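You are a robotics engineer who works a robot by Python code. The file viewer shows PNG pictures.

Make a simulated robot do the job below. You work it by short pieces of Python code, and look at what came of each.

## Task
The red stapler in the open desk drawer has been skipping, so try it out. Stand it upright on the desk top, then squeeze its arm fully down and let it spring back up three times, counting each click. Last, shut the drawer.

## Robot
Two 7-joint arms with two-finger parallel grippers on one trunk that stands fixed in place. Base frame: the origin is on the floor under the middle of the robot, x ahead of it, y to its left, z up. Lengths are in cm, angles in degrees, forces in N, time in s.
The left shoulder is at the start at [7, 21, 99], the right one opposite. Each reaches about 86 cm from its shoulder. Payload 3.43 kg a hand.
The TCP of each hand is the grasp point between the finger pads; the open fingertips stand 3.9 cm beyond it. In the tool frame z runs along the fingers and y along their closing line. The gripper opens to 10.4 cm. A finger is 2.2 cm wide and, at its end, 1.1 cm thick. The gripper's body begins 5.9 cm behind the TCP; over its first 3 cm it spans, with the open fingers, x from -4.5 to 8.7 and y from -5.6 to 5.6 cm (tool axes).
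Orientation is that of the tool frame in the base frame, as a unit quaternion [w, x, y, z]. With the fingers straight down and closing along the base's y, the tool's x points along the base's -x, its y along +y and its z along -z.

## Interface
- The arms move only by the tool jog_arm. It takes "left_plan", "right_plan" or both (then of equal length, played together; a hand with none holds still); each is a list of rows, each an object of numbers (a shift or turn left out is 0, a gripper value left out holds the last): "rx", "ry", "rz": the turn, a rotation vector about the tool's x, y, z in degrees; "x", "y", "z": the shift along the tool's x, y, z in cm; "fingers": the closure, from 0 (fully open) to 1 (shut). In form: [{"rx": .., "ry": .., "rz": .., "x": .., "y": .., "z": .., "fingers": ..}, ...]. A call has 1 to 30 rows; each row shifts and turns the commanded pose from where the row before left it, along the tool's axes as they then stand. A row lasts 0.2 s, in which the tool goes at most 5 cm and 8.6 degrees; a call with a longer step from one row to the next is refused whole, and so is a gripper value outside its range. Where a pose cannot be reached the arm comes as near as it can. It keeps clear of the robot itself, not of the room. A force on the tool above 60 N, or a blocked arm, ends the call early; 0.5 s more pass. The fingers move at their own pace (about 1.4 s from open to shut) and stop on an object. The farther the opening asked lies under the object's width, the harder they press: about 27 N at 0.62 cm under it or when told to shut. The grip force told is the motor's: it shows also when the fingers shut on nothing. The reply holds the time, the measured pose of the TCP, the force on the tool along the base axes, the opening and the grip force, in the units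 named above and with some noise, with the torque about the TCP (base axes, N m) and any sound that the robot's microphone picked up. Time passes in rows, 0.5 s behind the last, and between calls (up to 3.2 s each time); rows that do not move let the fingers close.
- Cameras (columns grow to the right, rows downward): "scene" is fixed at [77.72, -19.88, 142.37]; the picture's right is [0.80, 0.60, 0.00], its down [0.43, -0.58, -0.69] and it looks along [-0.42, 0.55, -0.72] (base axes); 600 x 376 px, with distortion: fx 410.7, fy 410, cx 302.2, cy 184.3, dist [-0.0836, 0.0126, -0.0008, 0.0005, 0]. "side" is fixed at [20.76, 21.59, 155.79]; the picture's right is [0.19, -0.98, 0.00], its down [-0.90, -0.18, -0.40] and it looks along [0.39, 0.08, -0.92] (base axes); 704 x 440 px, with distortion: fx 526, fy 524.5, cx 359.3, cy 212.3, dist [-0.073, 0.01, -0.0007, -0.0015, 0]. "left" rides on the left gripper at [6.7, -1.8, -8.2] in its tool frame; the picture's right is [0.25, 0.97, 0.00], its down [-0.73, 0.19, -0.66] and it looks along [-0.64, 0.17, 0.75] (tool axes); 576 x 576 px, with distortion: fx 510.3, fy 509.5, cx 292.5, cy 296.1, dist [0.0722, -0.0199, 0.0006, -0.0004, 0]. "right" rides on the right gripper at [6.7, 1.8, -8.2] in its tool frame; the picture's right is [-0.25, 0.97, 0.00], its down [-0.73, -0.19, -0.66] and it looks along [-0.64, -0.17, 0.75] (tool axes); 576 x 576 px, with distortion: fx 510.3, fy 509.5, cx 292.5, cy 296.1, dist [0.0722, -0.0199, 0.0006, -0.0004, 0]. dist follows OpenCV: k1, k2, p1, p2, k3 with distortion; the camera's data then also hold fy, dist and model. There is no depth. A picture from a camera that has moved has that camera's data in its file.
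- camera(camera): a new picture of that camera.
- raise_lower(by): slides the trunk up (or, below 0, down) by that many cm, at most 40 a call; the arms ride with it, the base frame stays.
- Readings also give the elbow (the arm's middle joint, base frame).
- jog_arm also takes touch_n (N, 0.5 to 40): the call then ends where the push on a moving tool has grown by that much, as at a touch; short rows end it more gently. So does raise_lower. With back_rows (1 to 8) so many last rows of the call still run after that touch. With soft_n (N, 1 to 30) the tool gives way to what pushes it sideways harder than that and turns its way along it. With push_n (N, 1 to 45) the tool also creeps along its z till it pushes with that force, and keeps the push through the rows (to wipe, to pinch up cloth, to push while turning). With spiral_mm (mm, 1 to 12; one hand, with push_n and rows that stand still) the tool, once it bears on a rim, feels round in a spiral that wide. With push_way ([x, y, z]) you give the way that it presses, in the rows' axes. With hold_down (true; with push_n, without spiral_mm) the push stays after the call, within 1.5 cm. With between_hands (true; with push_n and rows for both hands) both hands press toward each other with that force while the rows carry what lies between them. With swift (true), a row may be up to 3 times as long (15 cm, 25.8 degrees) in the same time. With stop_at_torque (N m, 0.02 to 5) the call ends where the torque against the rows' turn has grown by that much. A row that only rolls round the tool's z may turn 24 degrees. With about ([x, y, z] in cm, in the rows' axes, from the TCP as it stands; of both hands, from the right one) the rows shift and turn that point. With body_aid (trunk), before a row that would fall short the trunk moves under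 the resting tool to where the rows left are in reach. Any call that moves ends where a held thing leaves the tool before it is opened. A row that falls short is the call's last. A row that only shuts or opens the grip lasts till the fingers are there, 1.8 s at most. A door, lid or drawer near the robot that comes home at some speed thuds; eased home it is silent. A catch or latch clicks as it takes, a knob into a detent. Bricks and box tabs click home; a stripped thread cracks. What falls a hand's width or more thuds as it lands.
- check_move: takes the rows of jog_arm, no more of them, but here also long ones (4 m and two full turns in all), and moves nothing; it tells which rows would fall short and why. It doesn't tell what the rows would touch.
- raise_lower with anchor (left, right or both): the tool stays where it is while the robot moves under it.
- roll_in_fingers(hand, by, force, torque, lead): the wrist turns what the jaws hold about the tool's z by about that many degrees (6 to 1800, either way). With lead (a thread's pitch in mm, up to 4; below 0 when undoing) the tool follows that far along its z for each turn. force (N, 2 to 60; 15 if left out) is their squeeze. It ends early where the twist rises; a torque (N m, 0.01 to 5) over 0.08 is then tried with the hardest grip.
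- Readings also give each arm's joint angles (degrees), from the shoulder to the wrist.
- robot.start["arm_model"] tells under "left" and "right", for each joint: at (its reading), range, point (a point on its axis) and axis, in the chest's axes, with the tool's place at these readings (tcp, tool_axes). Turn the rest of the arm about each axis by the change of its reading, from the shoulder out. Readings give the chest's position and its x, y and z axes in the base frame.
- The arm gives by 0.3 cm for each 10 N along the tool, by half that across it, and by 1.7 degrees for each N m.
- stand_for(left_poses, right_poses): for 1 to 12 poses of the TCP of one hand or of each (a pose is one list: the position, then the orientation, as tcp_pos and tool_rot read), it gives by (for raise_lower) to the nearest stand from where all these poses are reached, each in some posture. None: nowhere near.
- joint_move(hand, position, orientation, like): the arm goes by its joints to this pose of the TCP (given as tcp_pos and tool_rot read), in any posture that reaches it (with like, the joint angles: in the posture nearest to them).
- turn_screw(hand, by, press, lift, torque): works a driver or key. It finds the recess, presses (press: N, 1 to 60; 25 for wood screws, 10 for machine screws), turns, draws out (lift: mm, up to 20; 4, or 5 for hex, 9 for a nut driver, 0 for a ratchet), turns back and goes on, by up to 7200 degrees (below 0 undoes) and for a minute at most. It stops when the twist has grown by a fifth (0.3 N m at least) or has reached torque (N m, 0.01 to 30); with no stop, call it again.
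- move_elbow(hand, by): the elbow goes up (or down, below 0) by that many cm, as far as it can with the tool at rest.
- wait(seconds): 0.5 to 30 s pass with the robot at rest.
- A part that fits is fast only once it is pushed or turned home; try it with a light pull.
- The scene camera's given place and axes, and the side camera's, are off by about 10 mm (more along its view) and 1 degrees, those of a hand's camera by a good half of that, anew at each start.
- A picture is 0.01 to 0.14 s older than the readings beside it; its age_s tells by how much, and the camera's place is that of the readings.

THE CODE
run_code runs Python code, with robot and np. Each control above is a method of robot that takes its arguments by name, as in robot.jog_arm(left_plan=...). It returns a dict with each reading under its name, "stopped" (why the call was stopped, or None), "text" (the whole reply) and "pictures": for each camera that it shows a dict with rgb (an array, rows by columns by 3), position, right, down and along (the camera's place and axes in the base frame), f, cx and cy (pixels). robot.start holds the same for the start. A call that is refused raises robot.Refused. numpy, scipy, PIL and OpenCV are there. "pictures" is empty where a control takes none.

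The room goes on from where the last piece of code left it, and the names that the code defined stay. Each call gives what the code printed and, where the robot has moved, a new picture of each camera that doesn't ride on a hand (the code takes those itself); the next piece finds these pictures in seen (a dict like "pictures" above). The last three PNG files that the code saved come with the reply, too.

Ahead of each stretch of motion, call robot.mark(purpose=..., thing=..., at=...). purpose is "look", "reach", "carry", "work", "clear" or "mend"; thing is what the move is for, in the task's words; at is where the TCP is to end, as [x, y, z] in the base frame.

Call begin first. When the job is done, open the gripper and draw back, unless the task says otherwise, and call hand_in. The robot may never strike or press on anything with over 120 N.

Request:
begin()

```text
The code runs in /workdir/runs/start0.
time_s: 0.0
left_tcp_pos: [40.42, 46.53, 104.33]
left_tool_rot: [0.002, 0.0, 1.0, -0.001]
left_contact_force: [-0.2, 0.1, 0.1]
left_torque: [0.0, 0.01, -0.01]
left_opening: 10.4
left_grip_force: 0.0
left_joint angles: [-12.7, 146.6, 8.7, 84.3, -83.8, 55.4, 99.2]
left_elbow: [16.51, 40.19, 127.66]
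right_tcp_pos: [37.82, -2.16, 102.83]
right_tool_rot: [-0.001, 0.0, 1.0, 0.0]
right_contact_force: [0.7, -0.8, -0.7]
right_torque: [0.0, -0.01, 0.01]
right_opening: 10.38
right_grip_force: 0.0
right_joint angles: [151.2, 10.7, -107.4, 105.8, -66.2, 56.1, -172.0]
right_elbow: [24.79, -24.98, 129.8]
trunk travel left (down, up): [-48.4, 45.6]
chest position: [0.35, 0.2, 99.0]
chest axes: [[1.0, 0.0, -0.0029], [0.0, 1.0, -0.0015], [0.0029, 0.0015, 1.0]]
at 0 s; pictures: scene, side
```

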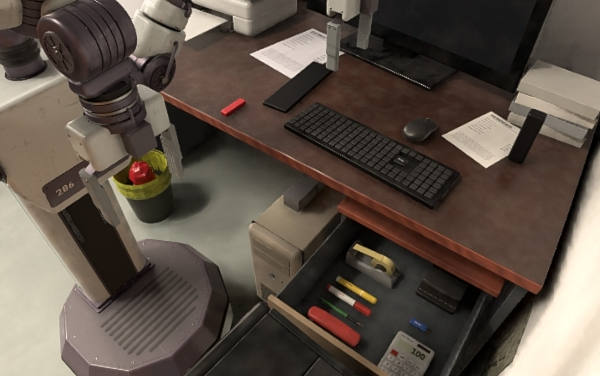

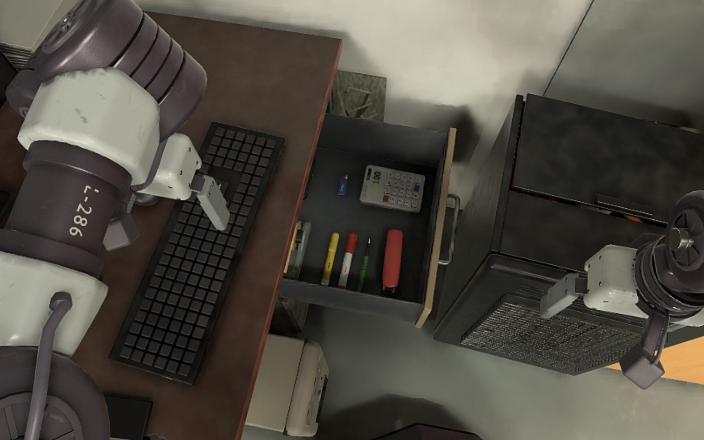

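```python
from PIL import Image
import cv2
print(robot.start.keys())
P=robot.start['pictures']
for k,v in P.items(): print(k,{a:b for a,b in v.items() if a!='rgb'})
def crop(p,box,s,name):
    im=Image.fromarray(p['rgb']).crop(box); im=im.resize((int(im.width*s),int(im.height*s)),Image.BICUBIC); im.save(name)
crop(P['scene'],(240,180,520,376),4,'a.png')
crop(P['side'],(270,100,490,340),4,'b.png')
l=robot.camera(camera='left'); r=robot.camera(camera='right')
Image.fromarray(np.hstack([l['pictures']['left']['rgb'],r['pictures']['right']['rgb']])).save('c.png')
print(robot.start['arm_model'])
```

```text
dict_keys(['stopped', 'text', 'time_s', 'left_tcp_pos', 'left_tool_rot', 'left_contact_force', 'left_torque', 'left_opening', 'left_grip_force', 'left_joint angles', 'left_elbow', 'right_tcp_pos', 'right_tool_rot', 'right_contact_force', 'right_torque', 'right_opening', 'right_grip_force', 'right_joint angles', 'right_elbow', 'trunk travel left (down, up)', 'chest position', 'chest axes', 'pictures', 'arm_model'])
scene {'position': array([ 77.72, -19.88, 142.37]), 'right': array([0.8001, 0.5998, 0.    ]), 'down': array([ 0.4329, -0.5774, -0.6923]), 'along': array([-0.4152,  0.5539, -0.7216]), 'f': 410.7, 'cx': 302.2, 'cy': 184.3, 'fy': 410.0, 'dist': array([-0.0836,  0.0126, -0.0008,  0.0005,  0.    ]), 'model': 'radial', 'age_s': 0.123}
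right {'position': array([ 30.9 ,  -0.33, 111.07]), 'right': array([ 0.2538,  0.9672, -0.0011]), 'down': array([ 0.7297, -0.1907,  0.6566]), 'along': array([ 0.6349, -0.1674, -0.7542]), 'f': 510.3, 'cx': 292.5, 'cy': 296.1, 'fy': 509.5, 'dist': array([ 0.0722, -0.0199,  0.0006, -0.0004,  0.    ]), 'model': 'radial', 'age_s': 0.1}
left {'position': array([ 33.62,  44.98, 112.43]), 'right': array([-0.2542,  0.9671, -0.0023]), 'down': array([0.7265, 0.1925, 0.6596]), 'along': array([ 0.6384,  0.166 , -0.7516]), 'f': 510.3, 'cx': 292.5, 'cy': 296.1, 'fy': 509.5, 'dist': array([ 0.0722, -0.0199,  0.0006, -0.0004,  0.    ]), 'model': 'radial', 'age_s': 0.095}
side {'position': array([ 20.76,  21.59, 155.79]), 'right': array([ 0.1918, -0.9814,  0.    ]), 'down': array([-0.9003, -0.176 , -0.3982]), 'along': array([ 0.3908,  0.0764, -0.9173]), 'f': 526.0, 'cx': 359.3, 'cy': 212.3, 'fy': 524.5, 'dist': array([-0.073 ,  0.01  , -0.0007, -0.0015,  0.    ]), 'model': 'radial', 'age_s': 0.11}
{'left': {'at': [-12.73, 146.59, 8.69, 84.3, -83.78, 55.41, 99.2], 'range': [[-66.0, 170.0], [-23.0, 147.0], [-147.0, 147.0], [2.0, 144.0], [-84.0, 84.0], [-115.0, 115.0], [-172.0, 172.0]], 'point': [[6.71, 13.73, 0.06], [6.71, 20.8, 0.08], [8.65, 26.65, 8.76], [16.14, 39.93, 28.63], [38.62, 40.05, 29.96], [39.66, 46.21, 25.68], [39.71, 46.22, 20.18]], 'axis': [[0.0, -1.0, -0.0015], [0.976, 0.0003, -0.2176], [-0.1816, -0.5494, -0.8156], [0.029, 0.826, -0.5629], [-0.083, -0.5592, -0.8249], [-0.9871, 0.1597, -0.0089], [-0.0093, -0.0015, 1.0]], 'slides': [False, False, False, False, False, False, False], 'tcp': [39.84, 46.24, 5.73], 'tool_axes': [[-1.0, -0.0002, -0.0093], [-0.0002, 1.0, 0.0015], [0.0093, 0.0015, -1.0]]}, 'right': {'at': [151.23, 10.71, -107.36, 105.82, -66.23, 56.14, -172.0], 'range':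 [[-66.0, 170.0], [-23.0, 147.0], [-147.0, 147.0], [2.0, 144.0], [-84.0, 84.0], [-115.0, 115.0], [-172.0, 172.0]], 'point': [[6.72, -14.04, 0.02], [6.72, -21.1, 0.01], [11.73, -23.1, 9.2], [24.48, -24.91, 30.68], [30.72, -3.41, 28.27], [36.97, -2.53, 24.08], [37.0, -2.51, 18.58]], 'axis': [[0.0, -1.0, -0.0015], [0.8779, 0.0007, -0.4788], [0.4705, -0.1872, 0.8623], [-0.8113, 0.2924, 0.5062], [0.5472, 0.0755, 0.8336], [-0.139, 0.9903, 0.0015], [0.0055, 0.0023, -1.0]], 'slides': [False, False, False, False, False, False, False], 'tcp': [37.08, -2.48, 4.13], 'tool_axes': [[-1.0, 0.0002, -0.0055], [0.0002, 1.0, 0.0023], [0.0055, 0.0023, -1.0]]}}
at 0 s; pictures: a.png, b.png, c.png
```

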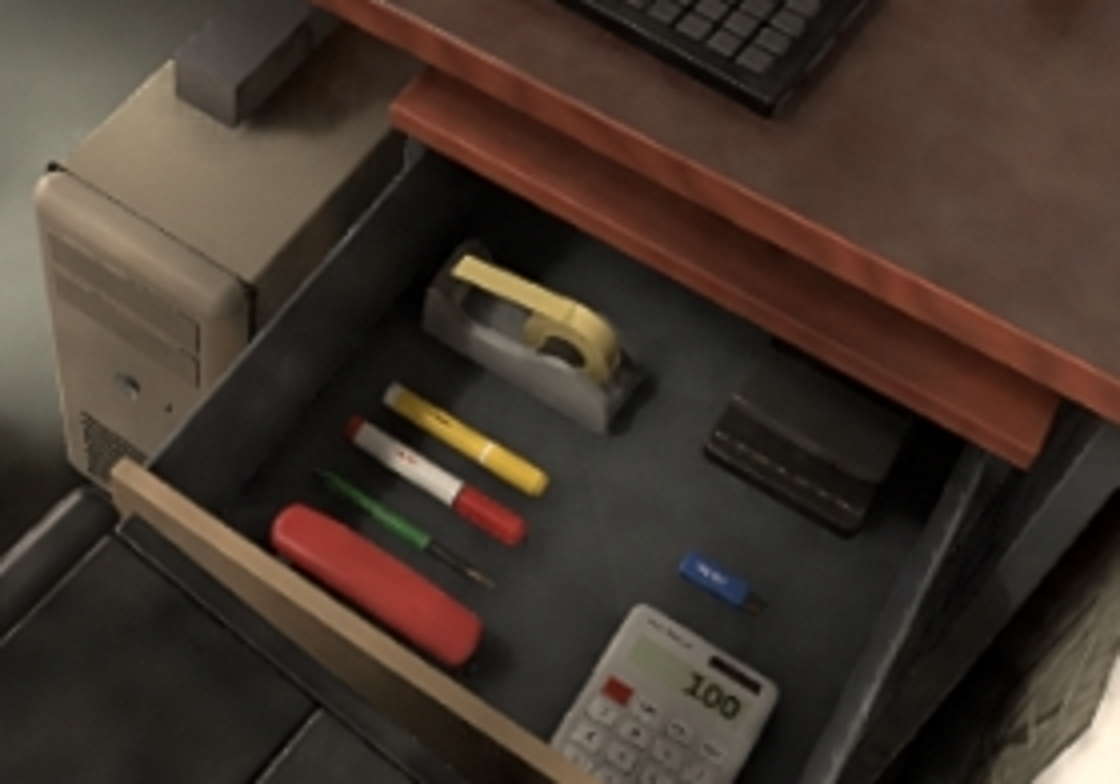

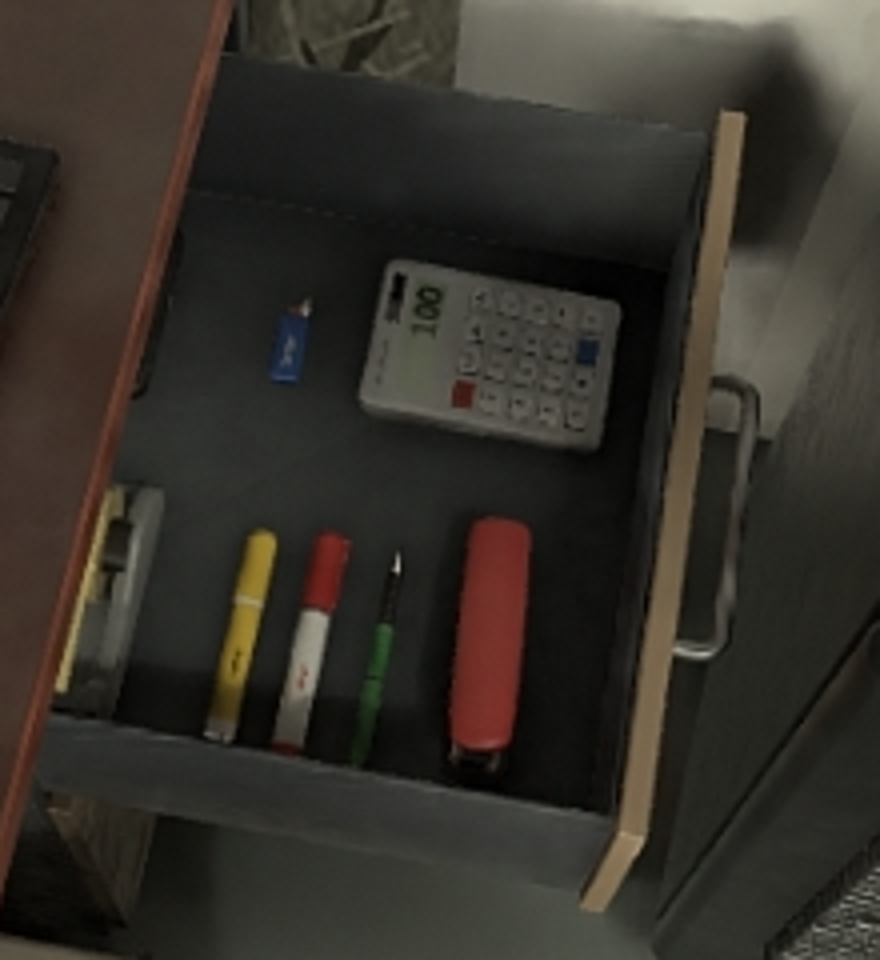

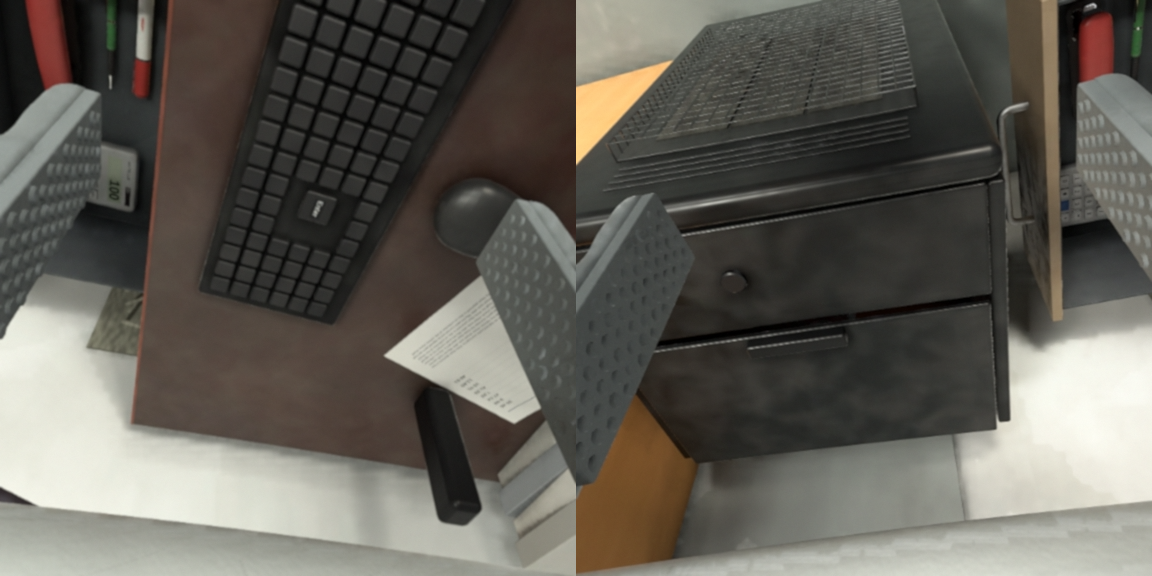

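```python
from scipy.spatial.transform import Rotation as Rot
np.set_printoptions(precision=2,suppress=True)
def K(p): return np.array([[p['f'],0,p['cx']],[0,p['fy'],p['cy']],[0,0,1.]])
def ray(p,uv):
    n=cv2.undistortPoints(np.array([[uv]],float),K(p),np.array(p['dist']))[0,0]
    d=n[0]*np.array(p['right'])+n[1]*np.array(p['down'])+np.array(p['along'])
    return np.array(p['position']),d/np.linalg.norm(d)
def atz(p,uv,z):
    o,d=ray(p,uv); return o+d*(z-o[2])/d[2]
def proj(p,X):
    X=np.atleast_2d(X)-p['position']; c=X@np.array([p['right'],p['down'],p['along']]).T
    return cv2.projectPoints(c.astype(float),np.zeros(3),np.zeros(3),K(p),np.array(p['dist']))[0][:,0]
def tri(*obs):
    A=np.zeros((3,3));b=np.zeros(3);rs=[]
    for p,uv in obs:
        o,d=ray(p,uv);M=np.eye(3)-np.outer(d,d);A+=M;b+=M@o;rs.append((o,M))
    X=np.linalg.solve(A,b)
    return X,[round(float(np.linalg.norm(M@(X-o))),2) for o,M in rs]
S,D=P['scene'],P['side']; L0=l['pictures']['left']; R0=r['pictures']['right']
sa=lambda u,v:(240+(u+.5)/4-.5,180+(v+.5)/4-.5)
sb=lambda u,v:(270+(u+.5)/4-.5,100+(v+.5)/4-.5)
print('usb',tri((S,sa(712,578)),(D,sb(290,348))))
print('calc red',tri((S,sa(617,691)),(D,sb(463,394))))
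print('pen tip',tri((S,sa(492,586)),(D,sb(398,551)),(L0,(111,89))))
print('yellow band',tri((S,sa(487,452)),(D,sb(249,602))))
print('front near top',tri((S,sa(120,466)),(D,sb(632,835))))
print('front far top',tri((R0,(1057-576,319)),(D,sb(733,114))))
print('stapler far',tri((S,sa(468,636)),(D,sb(500,522))))
print('stapler near',tri((S,sa(285,518)),(D,sb(480,745))))
print('desk corner',tri((S,(541,285)),(D,(341,39)),(L0,(133,423))))
print('kbd corner',tri((S,(433,207)),(D,(284,138)),(L0,(201,290))))
print('kbd corner2',tri((S,(285,125)),(D,(193,382))))
crop(L0,(0,0,288,288),3,'a.png');crop(R0,(376,0,576,340),3,'b.png');crop(S,(120,0,600,300),2.5,'c.png')
```

```text
usb (array([74.43, 35.74, 41.96]), [0.89, 0.89])
calc red (array([73.04, 25.01, 42.91]), [0.82, 0.82])
pen tip (array([63.42, 27.22, 41.54]), [1.24, 0.47, 0.82])
yellow band (array([57.95, 34.63, 42.53]), [0.9, 0.9])
front near top (array([44.93, 12.73, 58.35]), [0.73, 0.73])
front far top (array([87.05, 13.14, 57.11]), [0.38, 0.38])
stapler far (array([64.25, 21.44, 45.79]), [0.88, 0.88])
stapler near (array([51.05, 20.45, 47.08]), [0.72, 0.72])
desk corner (array([91.52, 39.13, 74.13]), [0.62, 0.29, 0.39])
kbd corner (array([66.33, 44.11, 75.2 ]), [0.83, 0.37, 0.52])
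kbd corner2 (array([22.97, 46.57, 75.58]), [0.61, 0.61])
at 0 s; pictures: a.png, b.png, c.png
```

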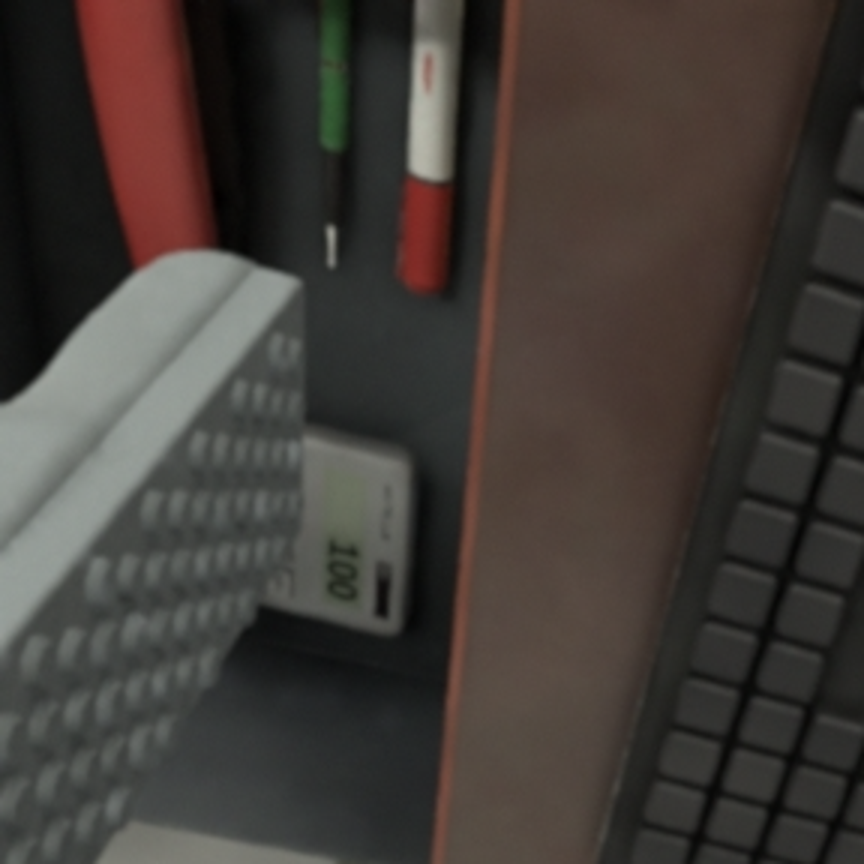

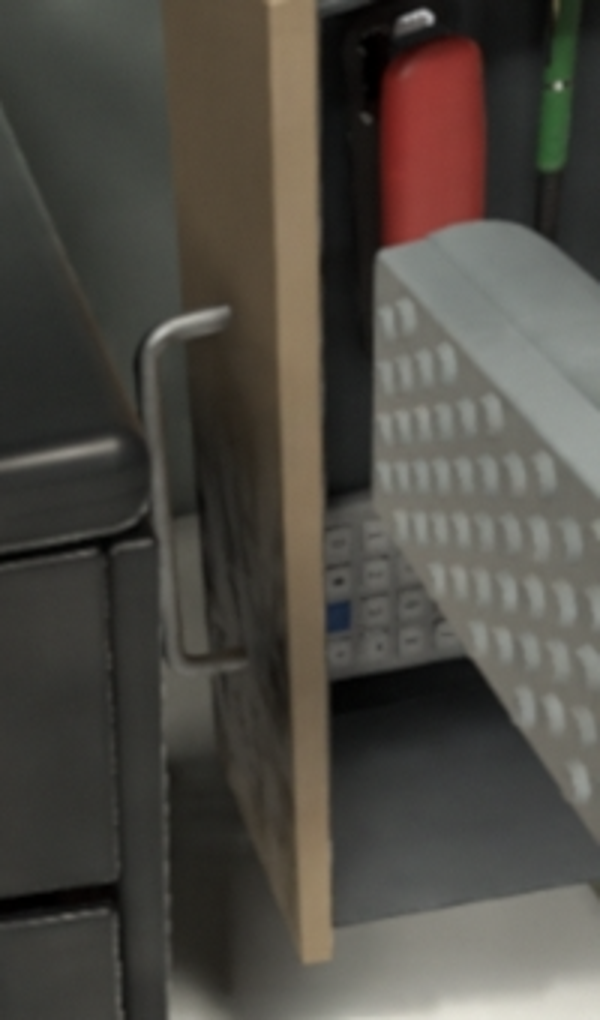

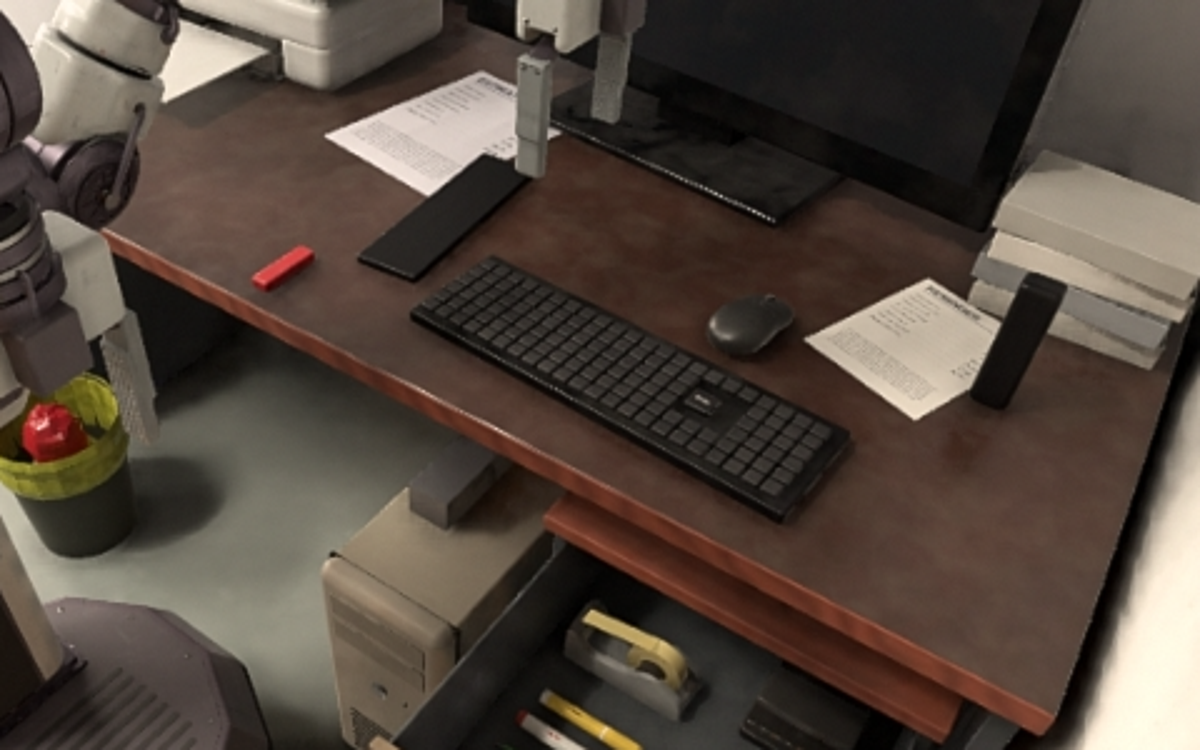

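```python
def avg(cam,n=6):
    ps=[robot.camera(camera=cam)['pictures'][cam] for i in range(n)]
    p=dict(ps[-1]); p['rgb']=np.mean([q['rgb'].astype(float) for q in ps],0).round().astype(np.uint8)
    for k in ['position','right','down','along']: p[k]=np.mean([q[k] for q in ps],0)
    return p
S=avg('scene');D=avg('side');L0=avg('left');R0=avg('right')
from PIL import ImageDraw
def gcrop(p,box,s,name=None,g=0.65,step=20,pts=None):
    a=(255*(p['rgb']/255.)**g).astype(np.uint8)
    im=Image.fromarray(a).crop(box); im=im.resize((int(im.width*s),int(im.height*s)),Image.BICUBIC)
    d=ImageDraw.Draw(im)
    for u in range(-(-box[0]//step)*step,box[2],step):
        x=(u+.5-box[0])*s; d.line([x,0,x,8],fill='cyan'); d.text((x+2,8),str(u),fill='cyan')
        for v in range(-(-box[1]//step)*step,box[3],step):
            y=(v+.5-box[1])*s; d.ellipse([x-1,y-1,x+1,y+1],fill='cyan')
    for v in range(-(-box[1]//step)*step,box[3],step):
        y=(v+.5-box[1])*s; d.line([0,y,8,y],fill='cyan'); d.text((10,y-4),str(v),fill='cyan')
    if pts is not None:
        for u,v in proj(p,np.array(pts,float)):
            x=(u+.5-box[0])*s;y=(v+.5-box[1])*s; d.ellipse([x-3,y-3,x+3,y+3],outline='lime')
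    if name: im.save(name)
    return im
def Rq(q): return Rot.from_quat([q[1],q[2],q[3],q[0]])
def tips(pos,q,op=10.4):
    return [np.array(pos)+Rq(q).apply([x,y,3.9]) for x in(-1.1,1.1) for y in (-op/2-1.1,-op/2,op/2,op/2+1.1)]
st=robot.start
T=tips(st['left_tcp_pos'],st['left_tool_rot'])+tips(st['right_tcp_pos'],st['right_tool_rot'])
gcrop(S,(20,0,420,260),3,'a.png',pts=T)
gcrop(D,(0,60,300,320),4,'b.png',pts=T)
gcrop(D,(400,80,704,400),3.5,'c.png',pts=T)
```

```text
at 0 s; pictures: a.png, b.png, c.png
```

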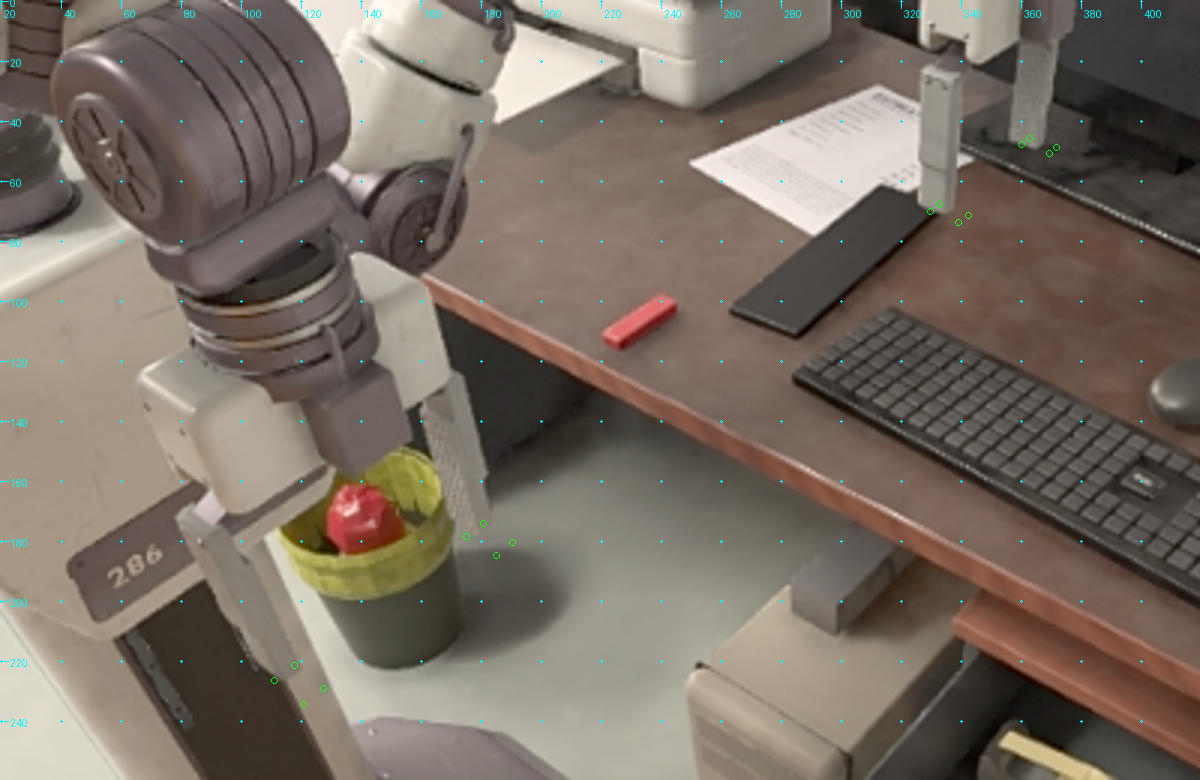

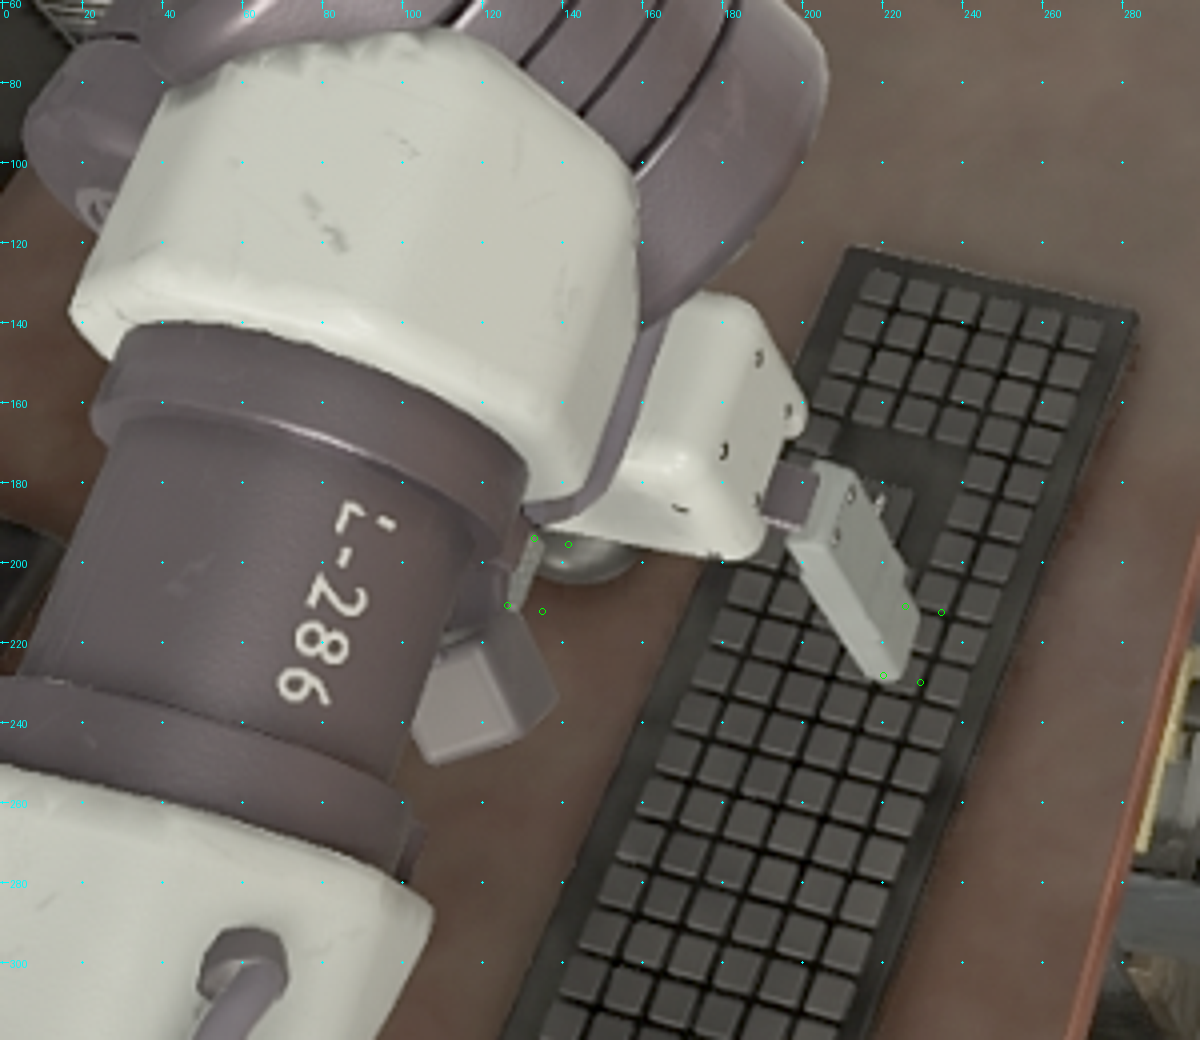

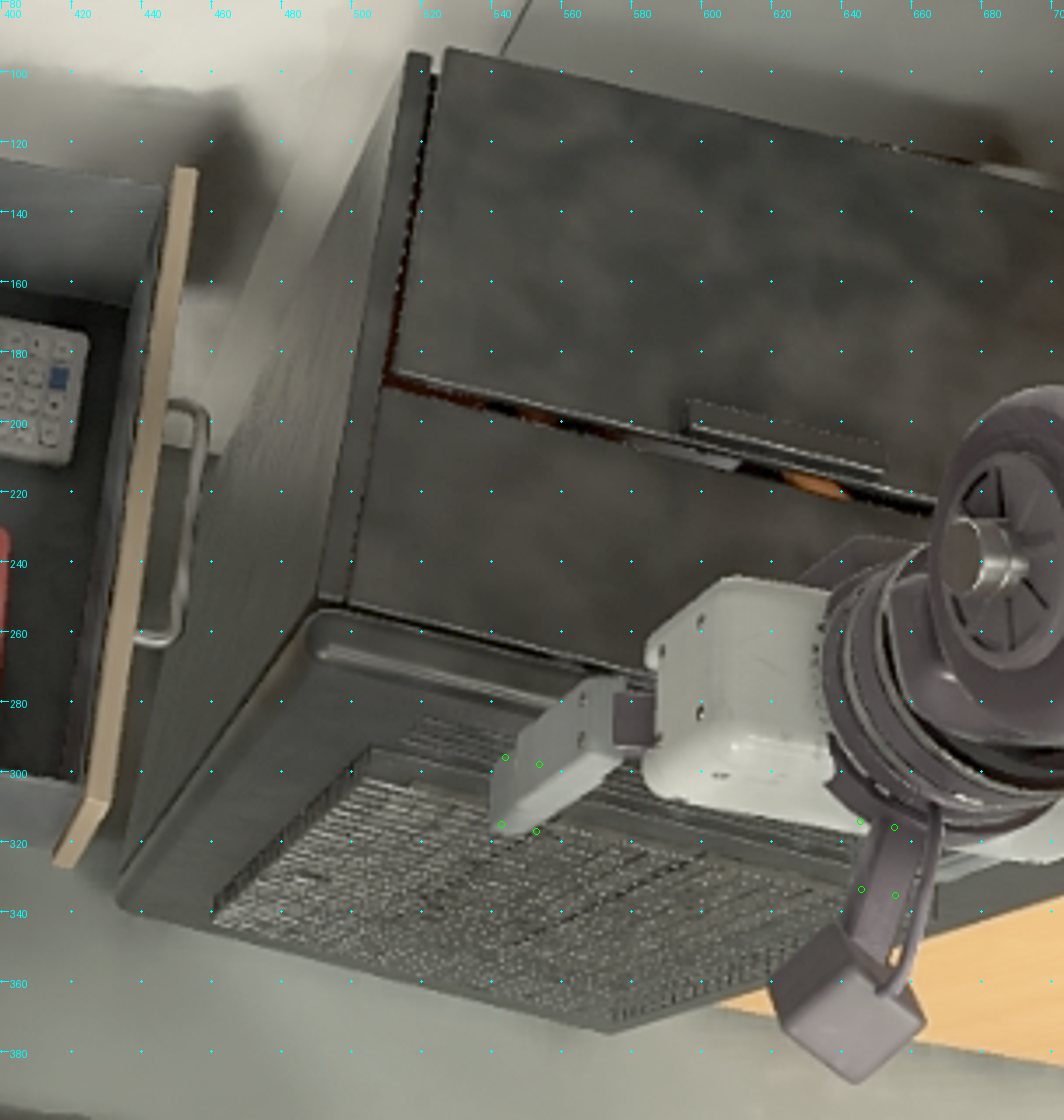

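```python
gcrop(S,(180,170,560,376),3.2,'a.png')
gcrop(R0,(0,0,576,576),2,'b.png',step=40,pts=T[8:])
gcrop(L0,(0,0,576,576),2,'c.png',step=40,pts=T[:8])
```

```text
at 0 s; pictures: a.png, b.png, c.png
```

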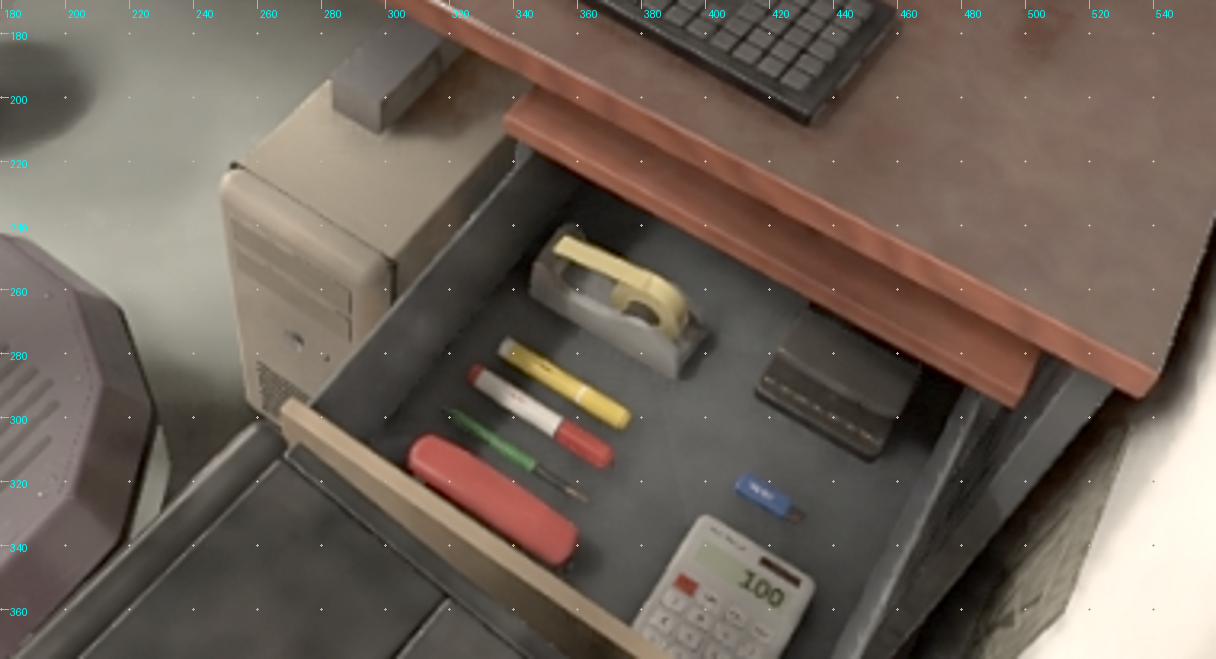

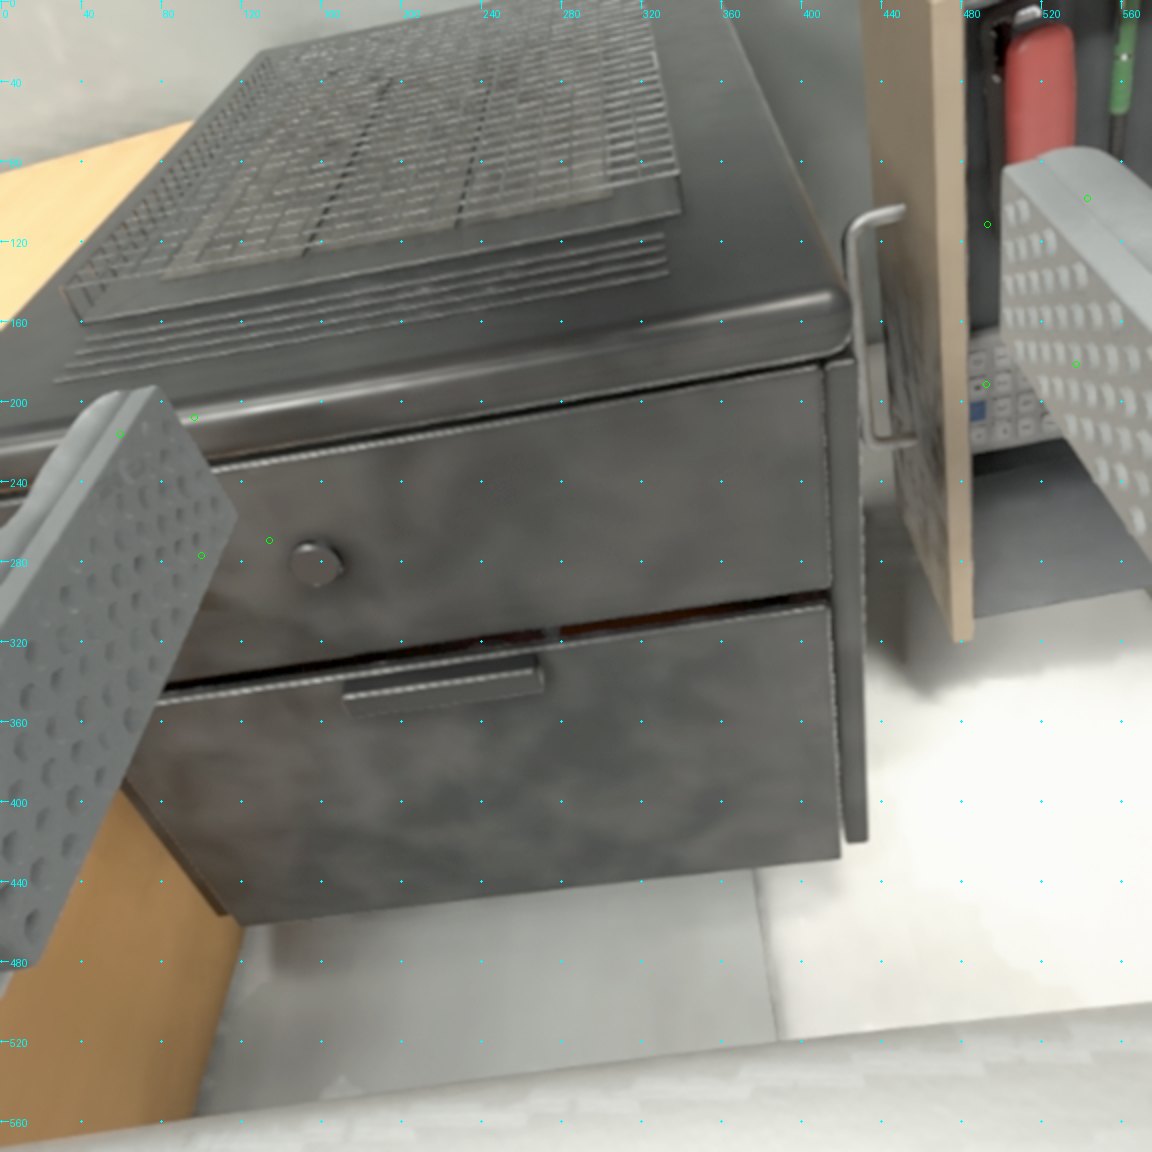

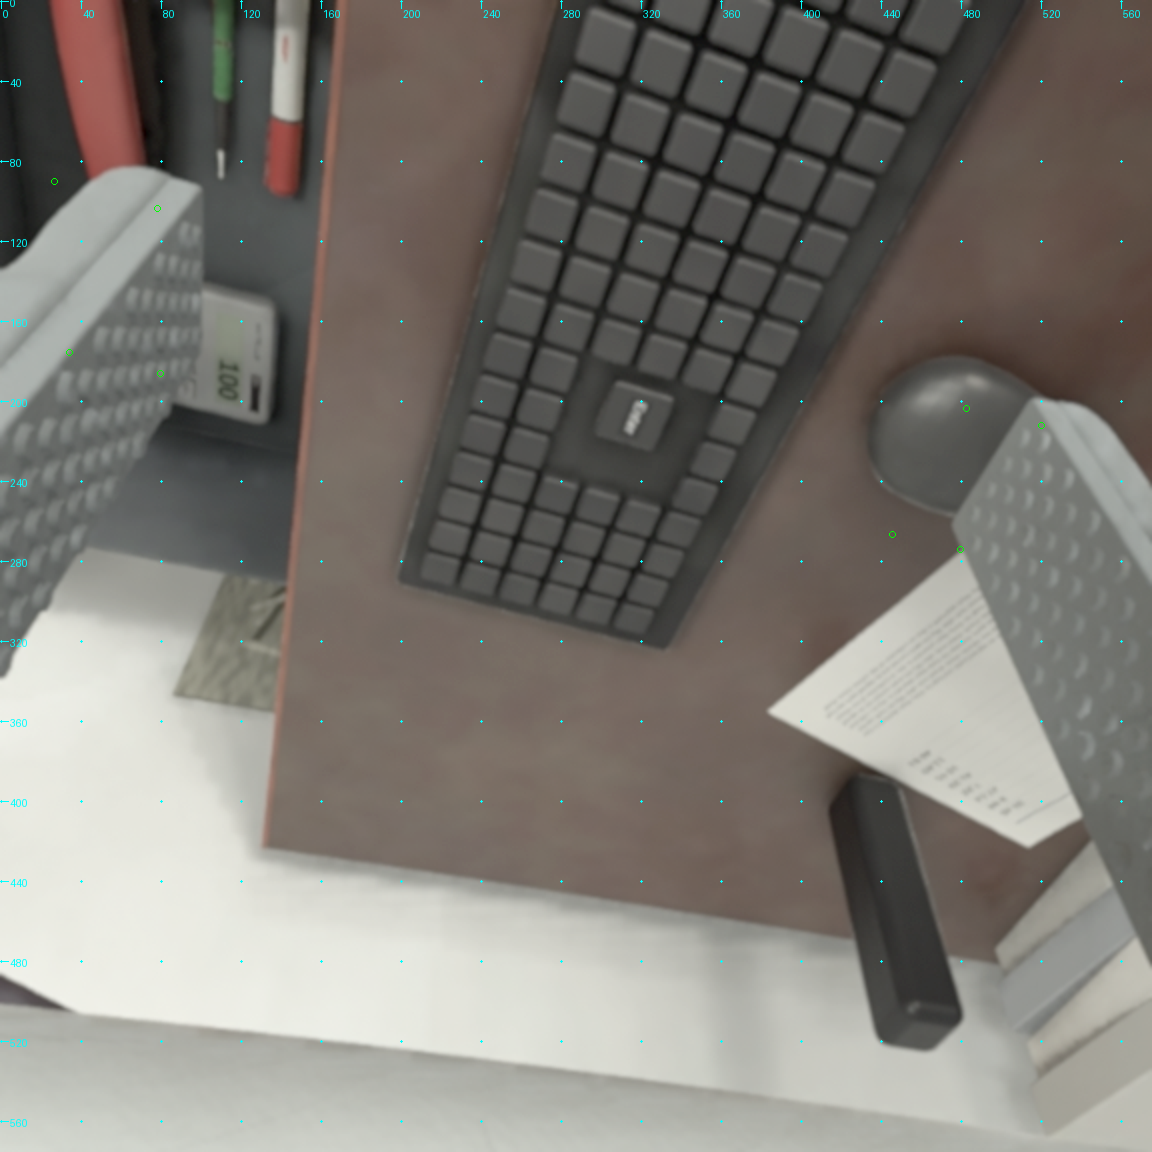

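```python
from scipy.optimize import least_squares
s2=lambda x,y:(180+x/3.2-.5,170+y/3.2-.5)
F={'usb':dict(S=s2(761,492),D=sb(290,348)),
'cred':dict(S=s2(686,584),D=sb(463,394)),
'ptip':dict(S=s2(586,499),D=sb(398,551),L0=(110,88.5)),
'pgreen':dict(S=s2(534,465),D=sb(385,625),L0=(111,49),R0=(559.5,56)),
'mred':dict(S=s2(559,428),D=sb(317,610),L0=(143,60)),
'yband':dict(S=s2(581,393),D=sb(249,602)),
'c100':dict(S=s2(764,590),D=sb(428,311),L0=(114,190)),
'cblue':dict(D=sb(587,351),R0=(488.5,205)),
'fnear':dict(S=s2(287,402),D=(426.5,308.7)),
'ffar':dict(D=(452.8,127.5),R0=(481,319.5)),
'cabfar':dict(D=(526.5,93),R0=(419.5,428)),
'cabgap':dict(D=(510,188),R0=(414,298),S=s2(447,598)),
'cabnear':dict(D=(500,251),R0=(411,180),S=s2(287,456)),
'desk':dict(S=s2(1158,373),D=(341,39),L0=(133,423)),
'kb1':dict(S=s2(811,116),D=(284,138),L0=(199.5,289)),
'kb2':dict(S=(459.5,172),D=(212,121),L0=(332,324)),
'kb3':dict(S=(284,124),D=(193,382)),
'kb4':dict(S=(317,102),D=(110,358)),
'enter':dict(S=(399.5,159),L0=(317,208)),
'pap1':dict(S=(441.5,135.5),L0=(383.5,355.5)),
'pap2':dict(S=(486,167.5),L0=(514,423))}
def tipc(side,s): return np.array(st[side+'_tcp_pos'])+Rq(st[side+'_tool_rot']).apply([0,s*5.7,3.8])
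KN=[('S',tipc('left',-1),(332,68)),('S',tipc('left',1),(362.3,45.7)),('S',tipc('right',1),(176,172.5)),('S',tipc('right',-1),(111.5,220)),('D',tipc('left',-1),(222,220)),('D',tipc('right',1),(545,307.5))]
def adj(p,v):
    q=dict(p); R=Rot.from_rotvec(np.radians(v[3:])); q['position']=np.array(p['position'])+v[:3]
    for k in['right','down','along']: q[k]=R.apply(p[k])
    return q
C=dict(S=S,D=D,L0=L0,R0=R0); cn=list(C); fn=list(F)
sig=dict(S=(.8,.7),D=(.8,.7),L0=(.4,.4),R0=(.4,.4))
x0=np.r_[np.zeros(24),np.concatenate([tri(*[(C[c],uv) for c,uv in F[f].items()])[0] for f in fn])]
def res(x):
    c={n:adj(C[n],x[6*i:6*i+6]) for i,n in enumerate(cn)}; X=x[24:].reshape(-1,3); o=[]
    for i,n in enumerate(cn): o+=list(x[6*i:6*i+3]/sig[n][0])+list(x[6*i+3:6*i+6]/sig[n][1])
    for j,f in enumerate(fn):
        for n,uv in F[f].items(): o+=list((proj(c[n],X[j])[0]-uv)/.8)
    for n,Y,uv in KN: o+=list((proj(c[n],Y)[0]-uv)/1.2)
    g=lambda f:X[fn.index(f)]
    o+=[(g(a)[2]-g(b)[2])/.2 for a,b in[('desk','pap1'),('desk','pap2'),('fnear','ffar'),('kb1','kb3'),('kb2','kb4'),('kb1','kb2')]]
    return np.array(o)
sol=least_squares(res,x0,loss='soft_l1'); x=sol.x
print(sol.cost,x[:24].reshape(4,6))
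for f,X in zip(fn,x[24:].reshape(-1,3)): print(f,X)
cor={n:x[6*i:6*i+6] for i,n in enumerate(cn)}
Sc,Dc,Lc,Rc=[adj(C[n],cor[n]) for n in cn]
print('stapler far',tri((Sc,sa(468,636)),(Dc,sb(500,522))))
print('stapler near',tri((Sc,sa(285,518)),(Dc,sb(480,740)),(Rc,(521,17))))
print('handle',tri((Dc,(449.5,260)),(Rc,(427,113))),tri((Dc,(457,197)),(Rc,(435,219))))
```

```text
166.68911865832644 [[ 0.45 -0.46 -0.96  0.84 -0.43 -0.06]
 [-0.48  0.5  -0.49 -0.9  -0.75 -0.04]
 [ 0.26 -0.14 -0.28 -1.52 -0.46  0.08]
 [ 0.9  -0.01  0.08  0.07 -0.06 -0.01]]
usb [75.08 34.86 44.02]
cred [73.83 24.32 44.76]
ptip [64.08 26.1  43.94]
pgreen [59.27 26.07 43.79]
mred [59.29 30.03 44.11]
yband [58.97 33.85 44.04]
c100 [78.69 27.2  44.98]
cblue [78.07 17.63 44.48]
fnear [45.9  12.53 58.94]
ffar [86.73 12.54 58.96]
cabfar [86.42  1.09 75.03]
cabgap [65.72  2.68 74.62]
cabnear [53.73  3.8  73.83]
desk [92.07 38.35 74.79]
kb1 [66.78 43.31 75.76]
kb2 [67.58 56.72 75.82]
kb3 [23.86 46.   75.8 ]
kb4 [24.63 59.28 75.81]
enter [54.53 51.22 76.91]
pap1 [63.12 59.56 82.99]
pap2 [77.86 82.65 74.85]
stapler far (array([65.25, 20.86, 47.16]), [0.03, 0.03])
stapler near (array([52.3 , 19.96, 48.27]), [0.09, 0.1, 0.11])
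handle (array([58.43,  8.73, 52.45]), [0.27, 0.27]) (array([73.94,  8.77, 51.21]), [0.19, 0.19])
at 0 s; pictures: none, as the robot has not moved
```

```python
F['pap1']=dict(S=(486,167.5),L0=(383.5,355.5)); del F['pap2']; fn=list(F)
x0=np.r_[np.zeros(24),np.concatenate([tri(*[(C[c],uv) for c,uv in F[f].items()])[0] for f in fn])]
def res(x):
    c={n:adj(C[n],x[6*i:6*i+6]) for i,n in enumerate(cn)}; X=x[24:].reshape(-1,3); o=[]
    for i,n in enumerate(cn): o+=list(x[6*i:6*i+3]/sig[n][0])+list(x[6*i+3:6*i+6]/sig[n][1])
    for j,f in enumerate(fn):
        for n,uv in F[f].items(): o+=list((proj(c[n],X[j])[0]-uv)/.8)
    for n,Y,uv in KN: o+=list((proj(c[n],Y)[0]-uv)/1.2)
    g=lambda f:X[fn.index(f)]
    o+=[(g(a)[2]-g(b)[2])/.2 for a,b in[('desk','pap1'),('fnear','ffar'),('kb1','kb3'),('kb2','kb4'),('kb1','kb2')]]
    return np.array(o)
sol=least_squares(res,x0,loss='soft_l1'); x=sol.x
print(sol.cost,x[:24].reshape(4,6))
W={}
for f,X in zip(fn,x[24:].reshape(-1,3)): print(f,X); W[f]=X
cor={n:x[6*i:6*i+6] for i,n in enumerate(cn)}
Sc,Dc,Lc,Rc=[adj(C[n],cor[n]) for n in cn]
print('stapler far',tri((Sc,sa(468,636)),(Dc,sb(500,522))))
print('stapler near',tri((Sc,sa(285,518)),(Dc,sb(480,740)),(Rc,(521,17))))
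print('handle',tri((Dc,(449.5,260)),(Rc,(427,113))),tri((Dc,(457,197)),(Rc,(435,219))))
def top(p,z,xr,yr,s,name=None,step=10,g=.65):
    xs=np.arange(xr[0],xr[1],1/s); ys=np.arange(yr[1],yr[0],-1/s); X,Y=np.meshgrid(xs,ys)
    c=(np.stack([X,Y,np.full_like(X,z)],-1)-p['position'])@np.array([p['right'],p['down'],p['along']]).T
    a=c[...,0]/c[...,2];b=c[...,1]/c[...,2];r2=a*a+b*b;k=p['dist'];f=1+k[0]*r2+k[1]*r2*r2
    u=p['f']*(a*f+2*k[2]*a*b+k[3]*(r2+2*a*a))+p['cx'];v=p['fy']*(b*f+k[2]*(r2+2*b*b)+2*k[3]*a*b)+p['cy']
    im=cv2.remap((255*(p['rgb']/255.)**g).astype(np.uint8),u.astype(np.float32),v.astype(np.float32),cv2.INTER_CUBIC)
    im=Image.fromarray(im);d=ImageDraw.Draw(im)
    for xx in np.arange(np.ceil(xr[0]/step)*step,xr[1],step):
        d.text(((xx-xr[0])*s,0),'%g'%xx,fill='cyan')
        for yy in np.arange(np.ceil(yr[0]/step)*step,yr[1],step):
            a,b=(xx-xr[0])*s,(yr[1]-yy)*s; d.ellipse([a-1.5,b-1.5,a+1.5,b+1.5],fill='cyan'); d.text((0,b-4),'%g'%yy,fill='cyan')
    if name: im.save(name)
    return im
top(Sc,W['desk'][2],(-30,100),(30,115),9,'a.png')
top(Dc,47.5,(40,90),(2,42),22,'b.png',5)
```

```text
15.089251696483057 [[ 0.51 -0.4  -0.92  0.75 -0.41 -0.08]
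 [-0.05 -0.06 -0.23 -0.39 -0.25  0.02]
 [ 0.08 -0.53  0.02 -0.44 -0.08  0.1 ]
 [ 0.64  0.04 -0.01  0.07  0.21  0.16]]
usb [75.09 35.48 42.73]
cred [73.82 24.83 43.45]
ptip [63.96 26.69 42.53]
pgreen [59.09 26.66 42.41]
mred [59.13 30.66 42.74]
yband [58.81 34.44 42.85]
c100 [78.78 27.8  43.57]
cblue [78.08 18.08 43.24]
fnear [45.66 12.78 58.21]
ffar [86.58 12.85 58.22]
cabfar [86.14  1.31 74.58]
cabgap [65.63  2.85 74.  ]
cabnear [53.55  3.96 73.21]
desk [92.25 38.66 74.14]
kb1 [66.75 43.61 75.38]
kb2 [67.67 57.2  75.49]
kb3 [23.6  46.41 75.39]
kb4 [24.37 59.86 75.42]
enter [54.5  51.63 76.52]
pap1 [72.02 64.59 74.16]
stapler far (array([65.14, 21.29, 45.99]), [0.05, 0.05])
stapler near (array([52.04, 20.37, 47.16]), [0.07, 0.14, 0.16])
handle (array([58.34,  9.01, 51.21]), [0.28, 0.28]) (array([73.92,  9.08, 50.09]), [0.16, 0.16])
at 0 s; pictures: a.png, b.png
```

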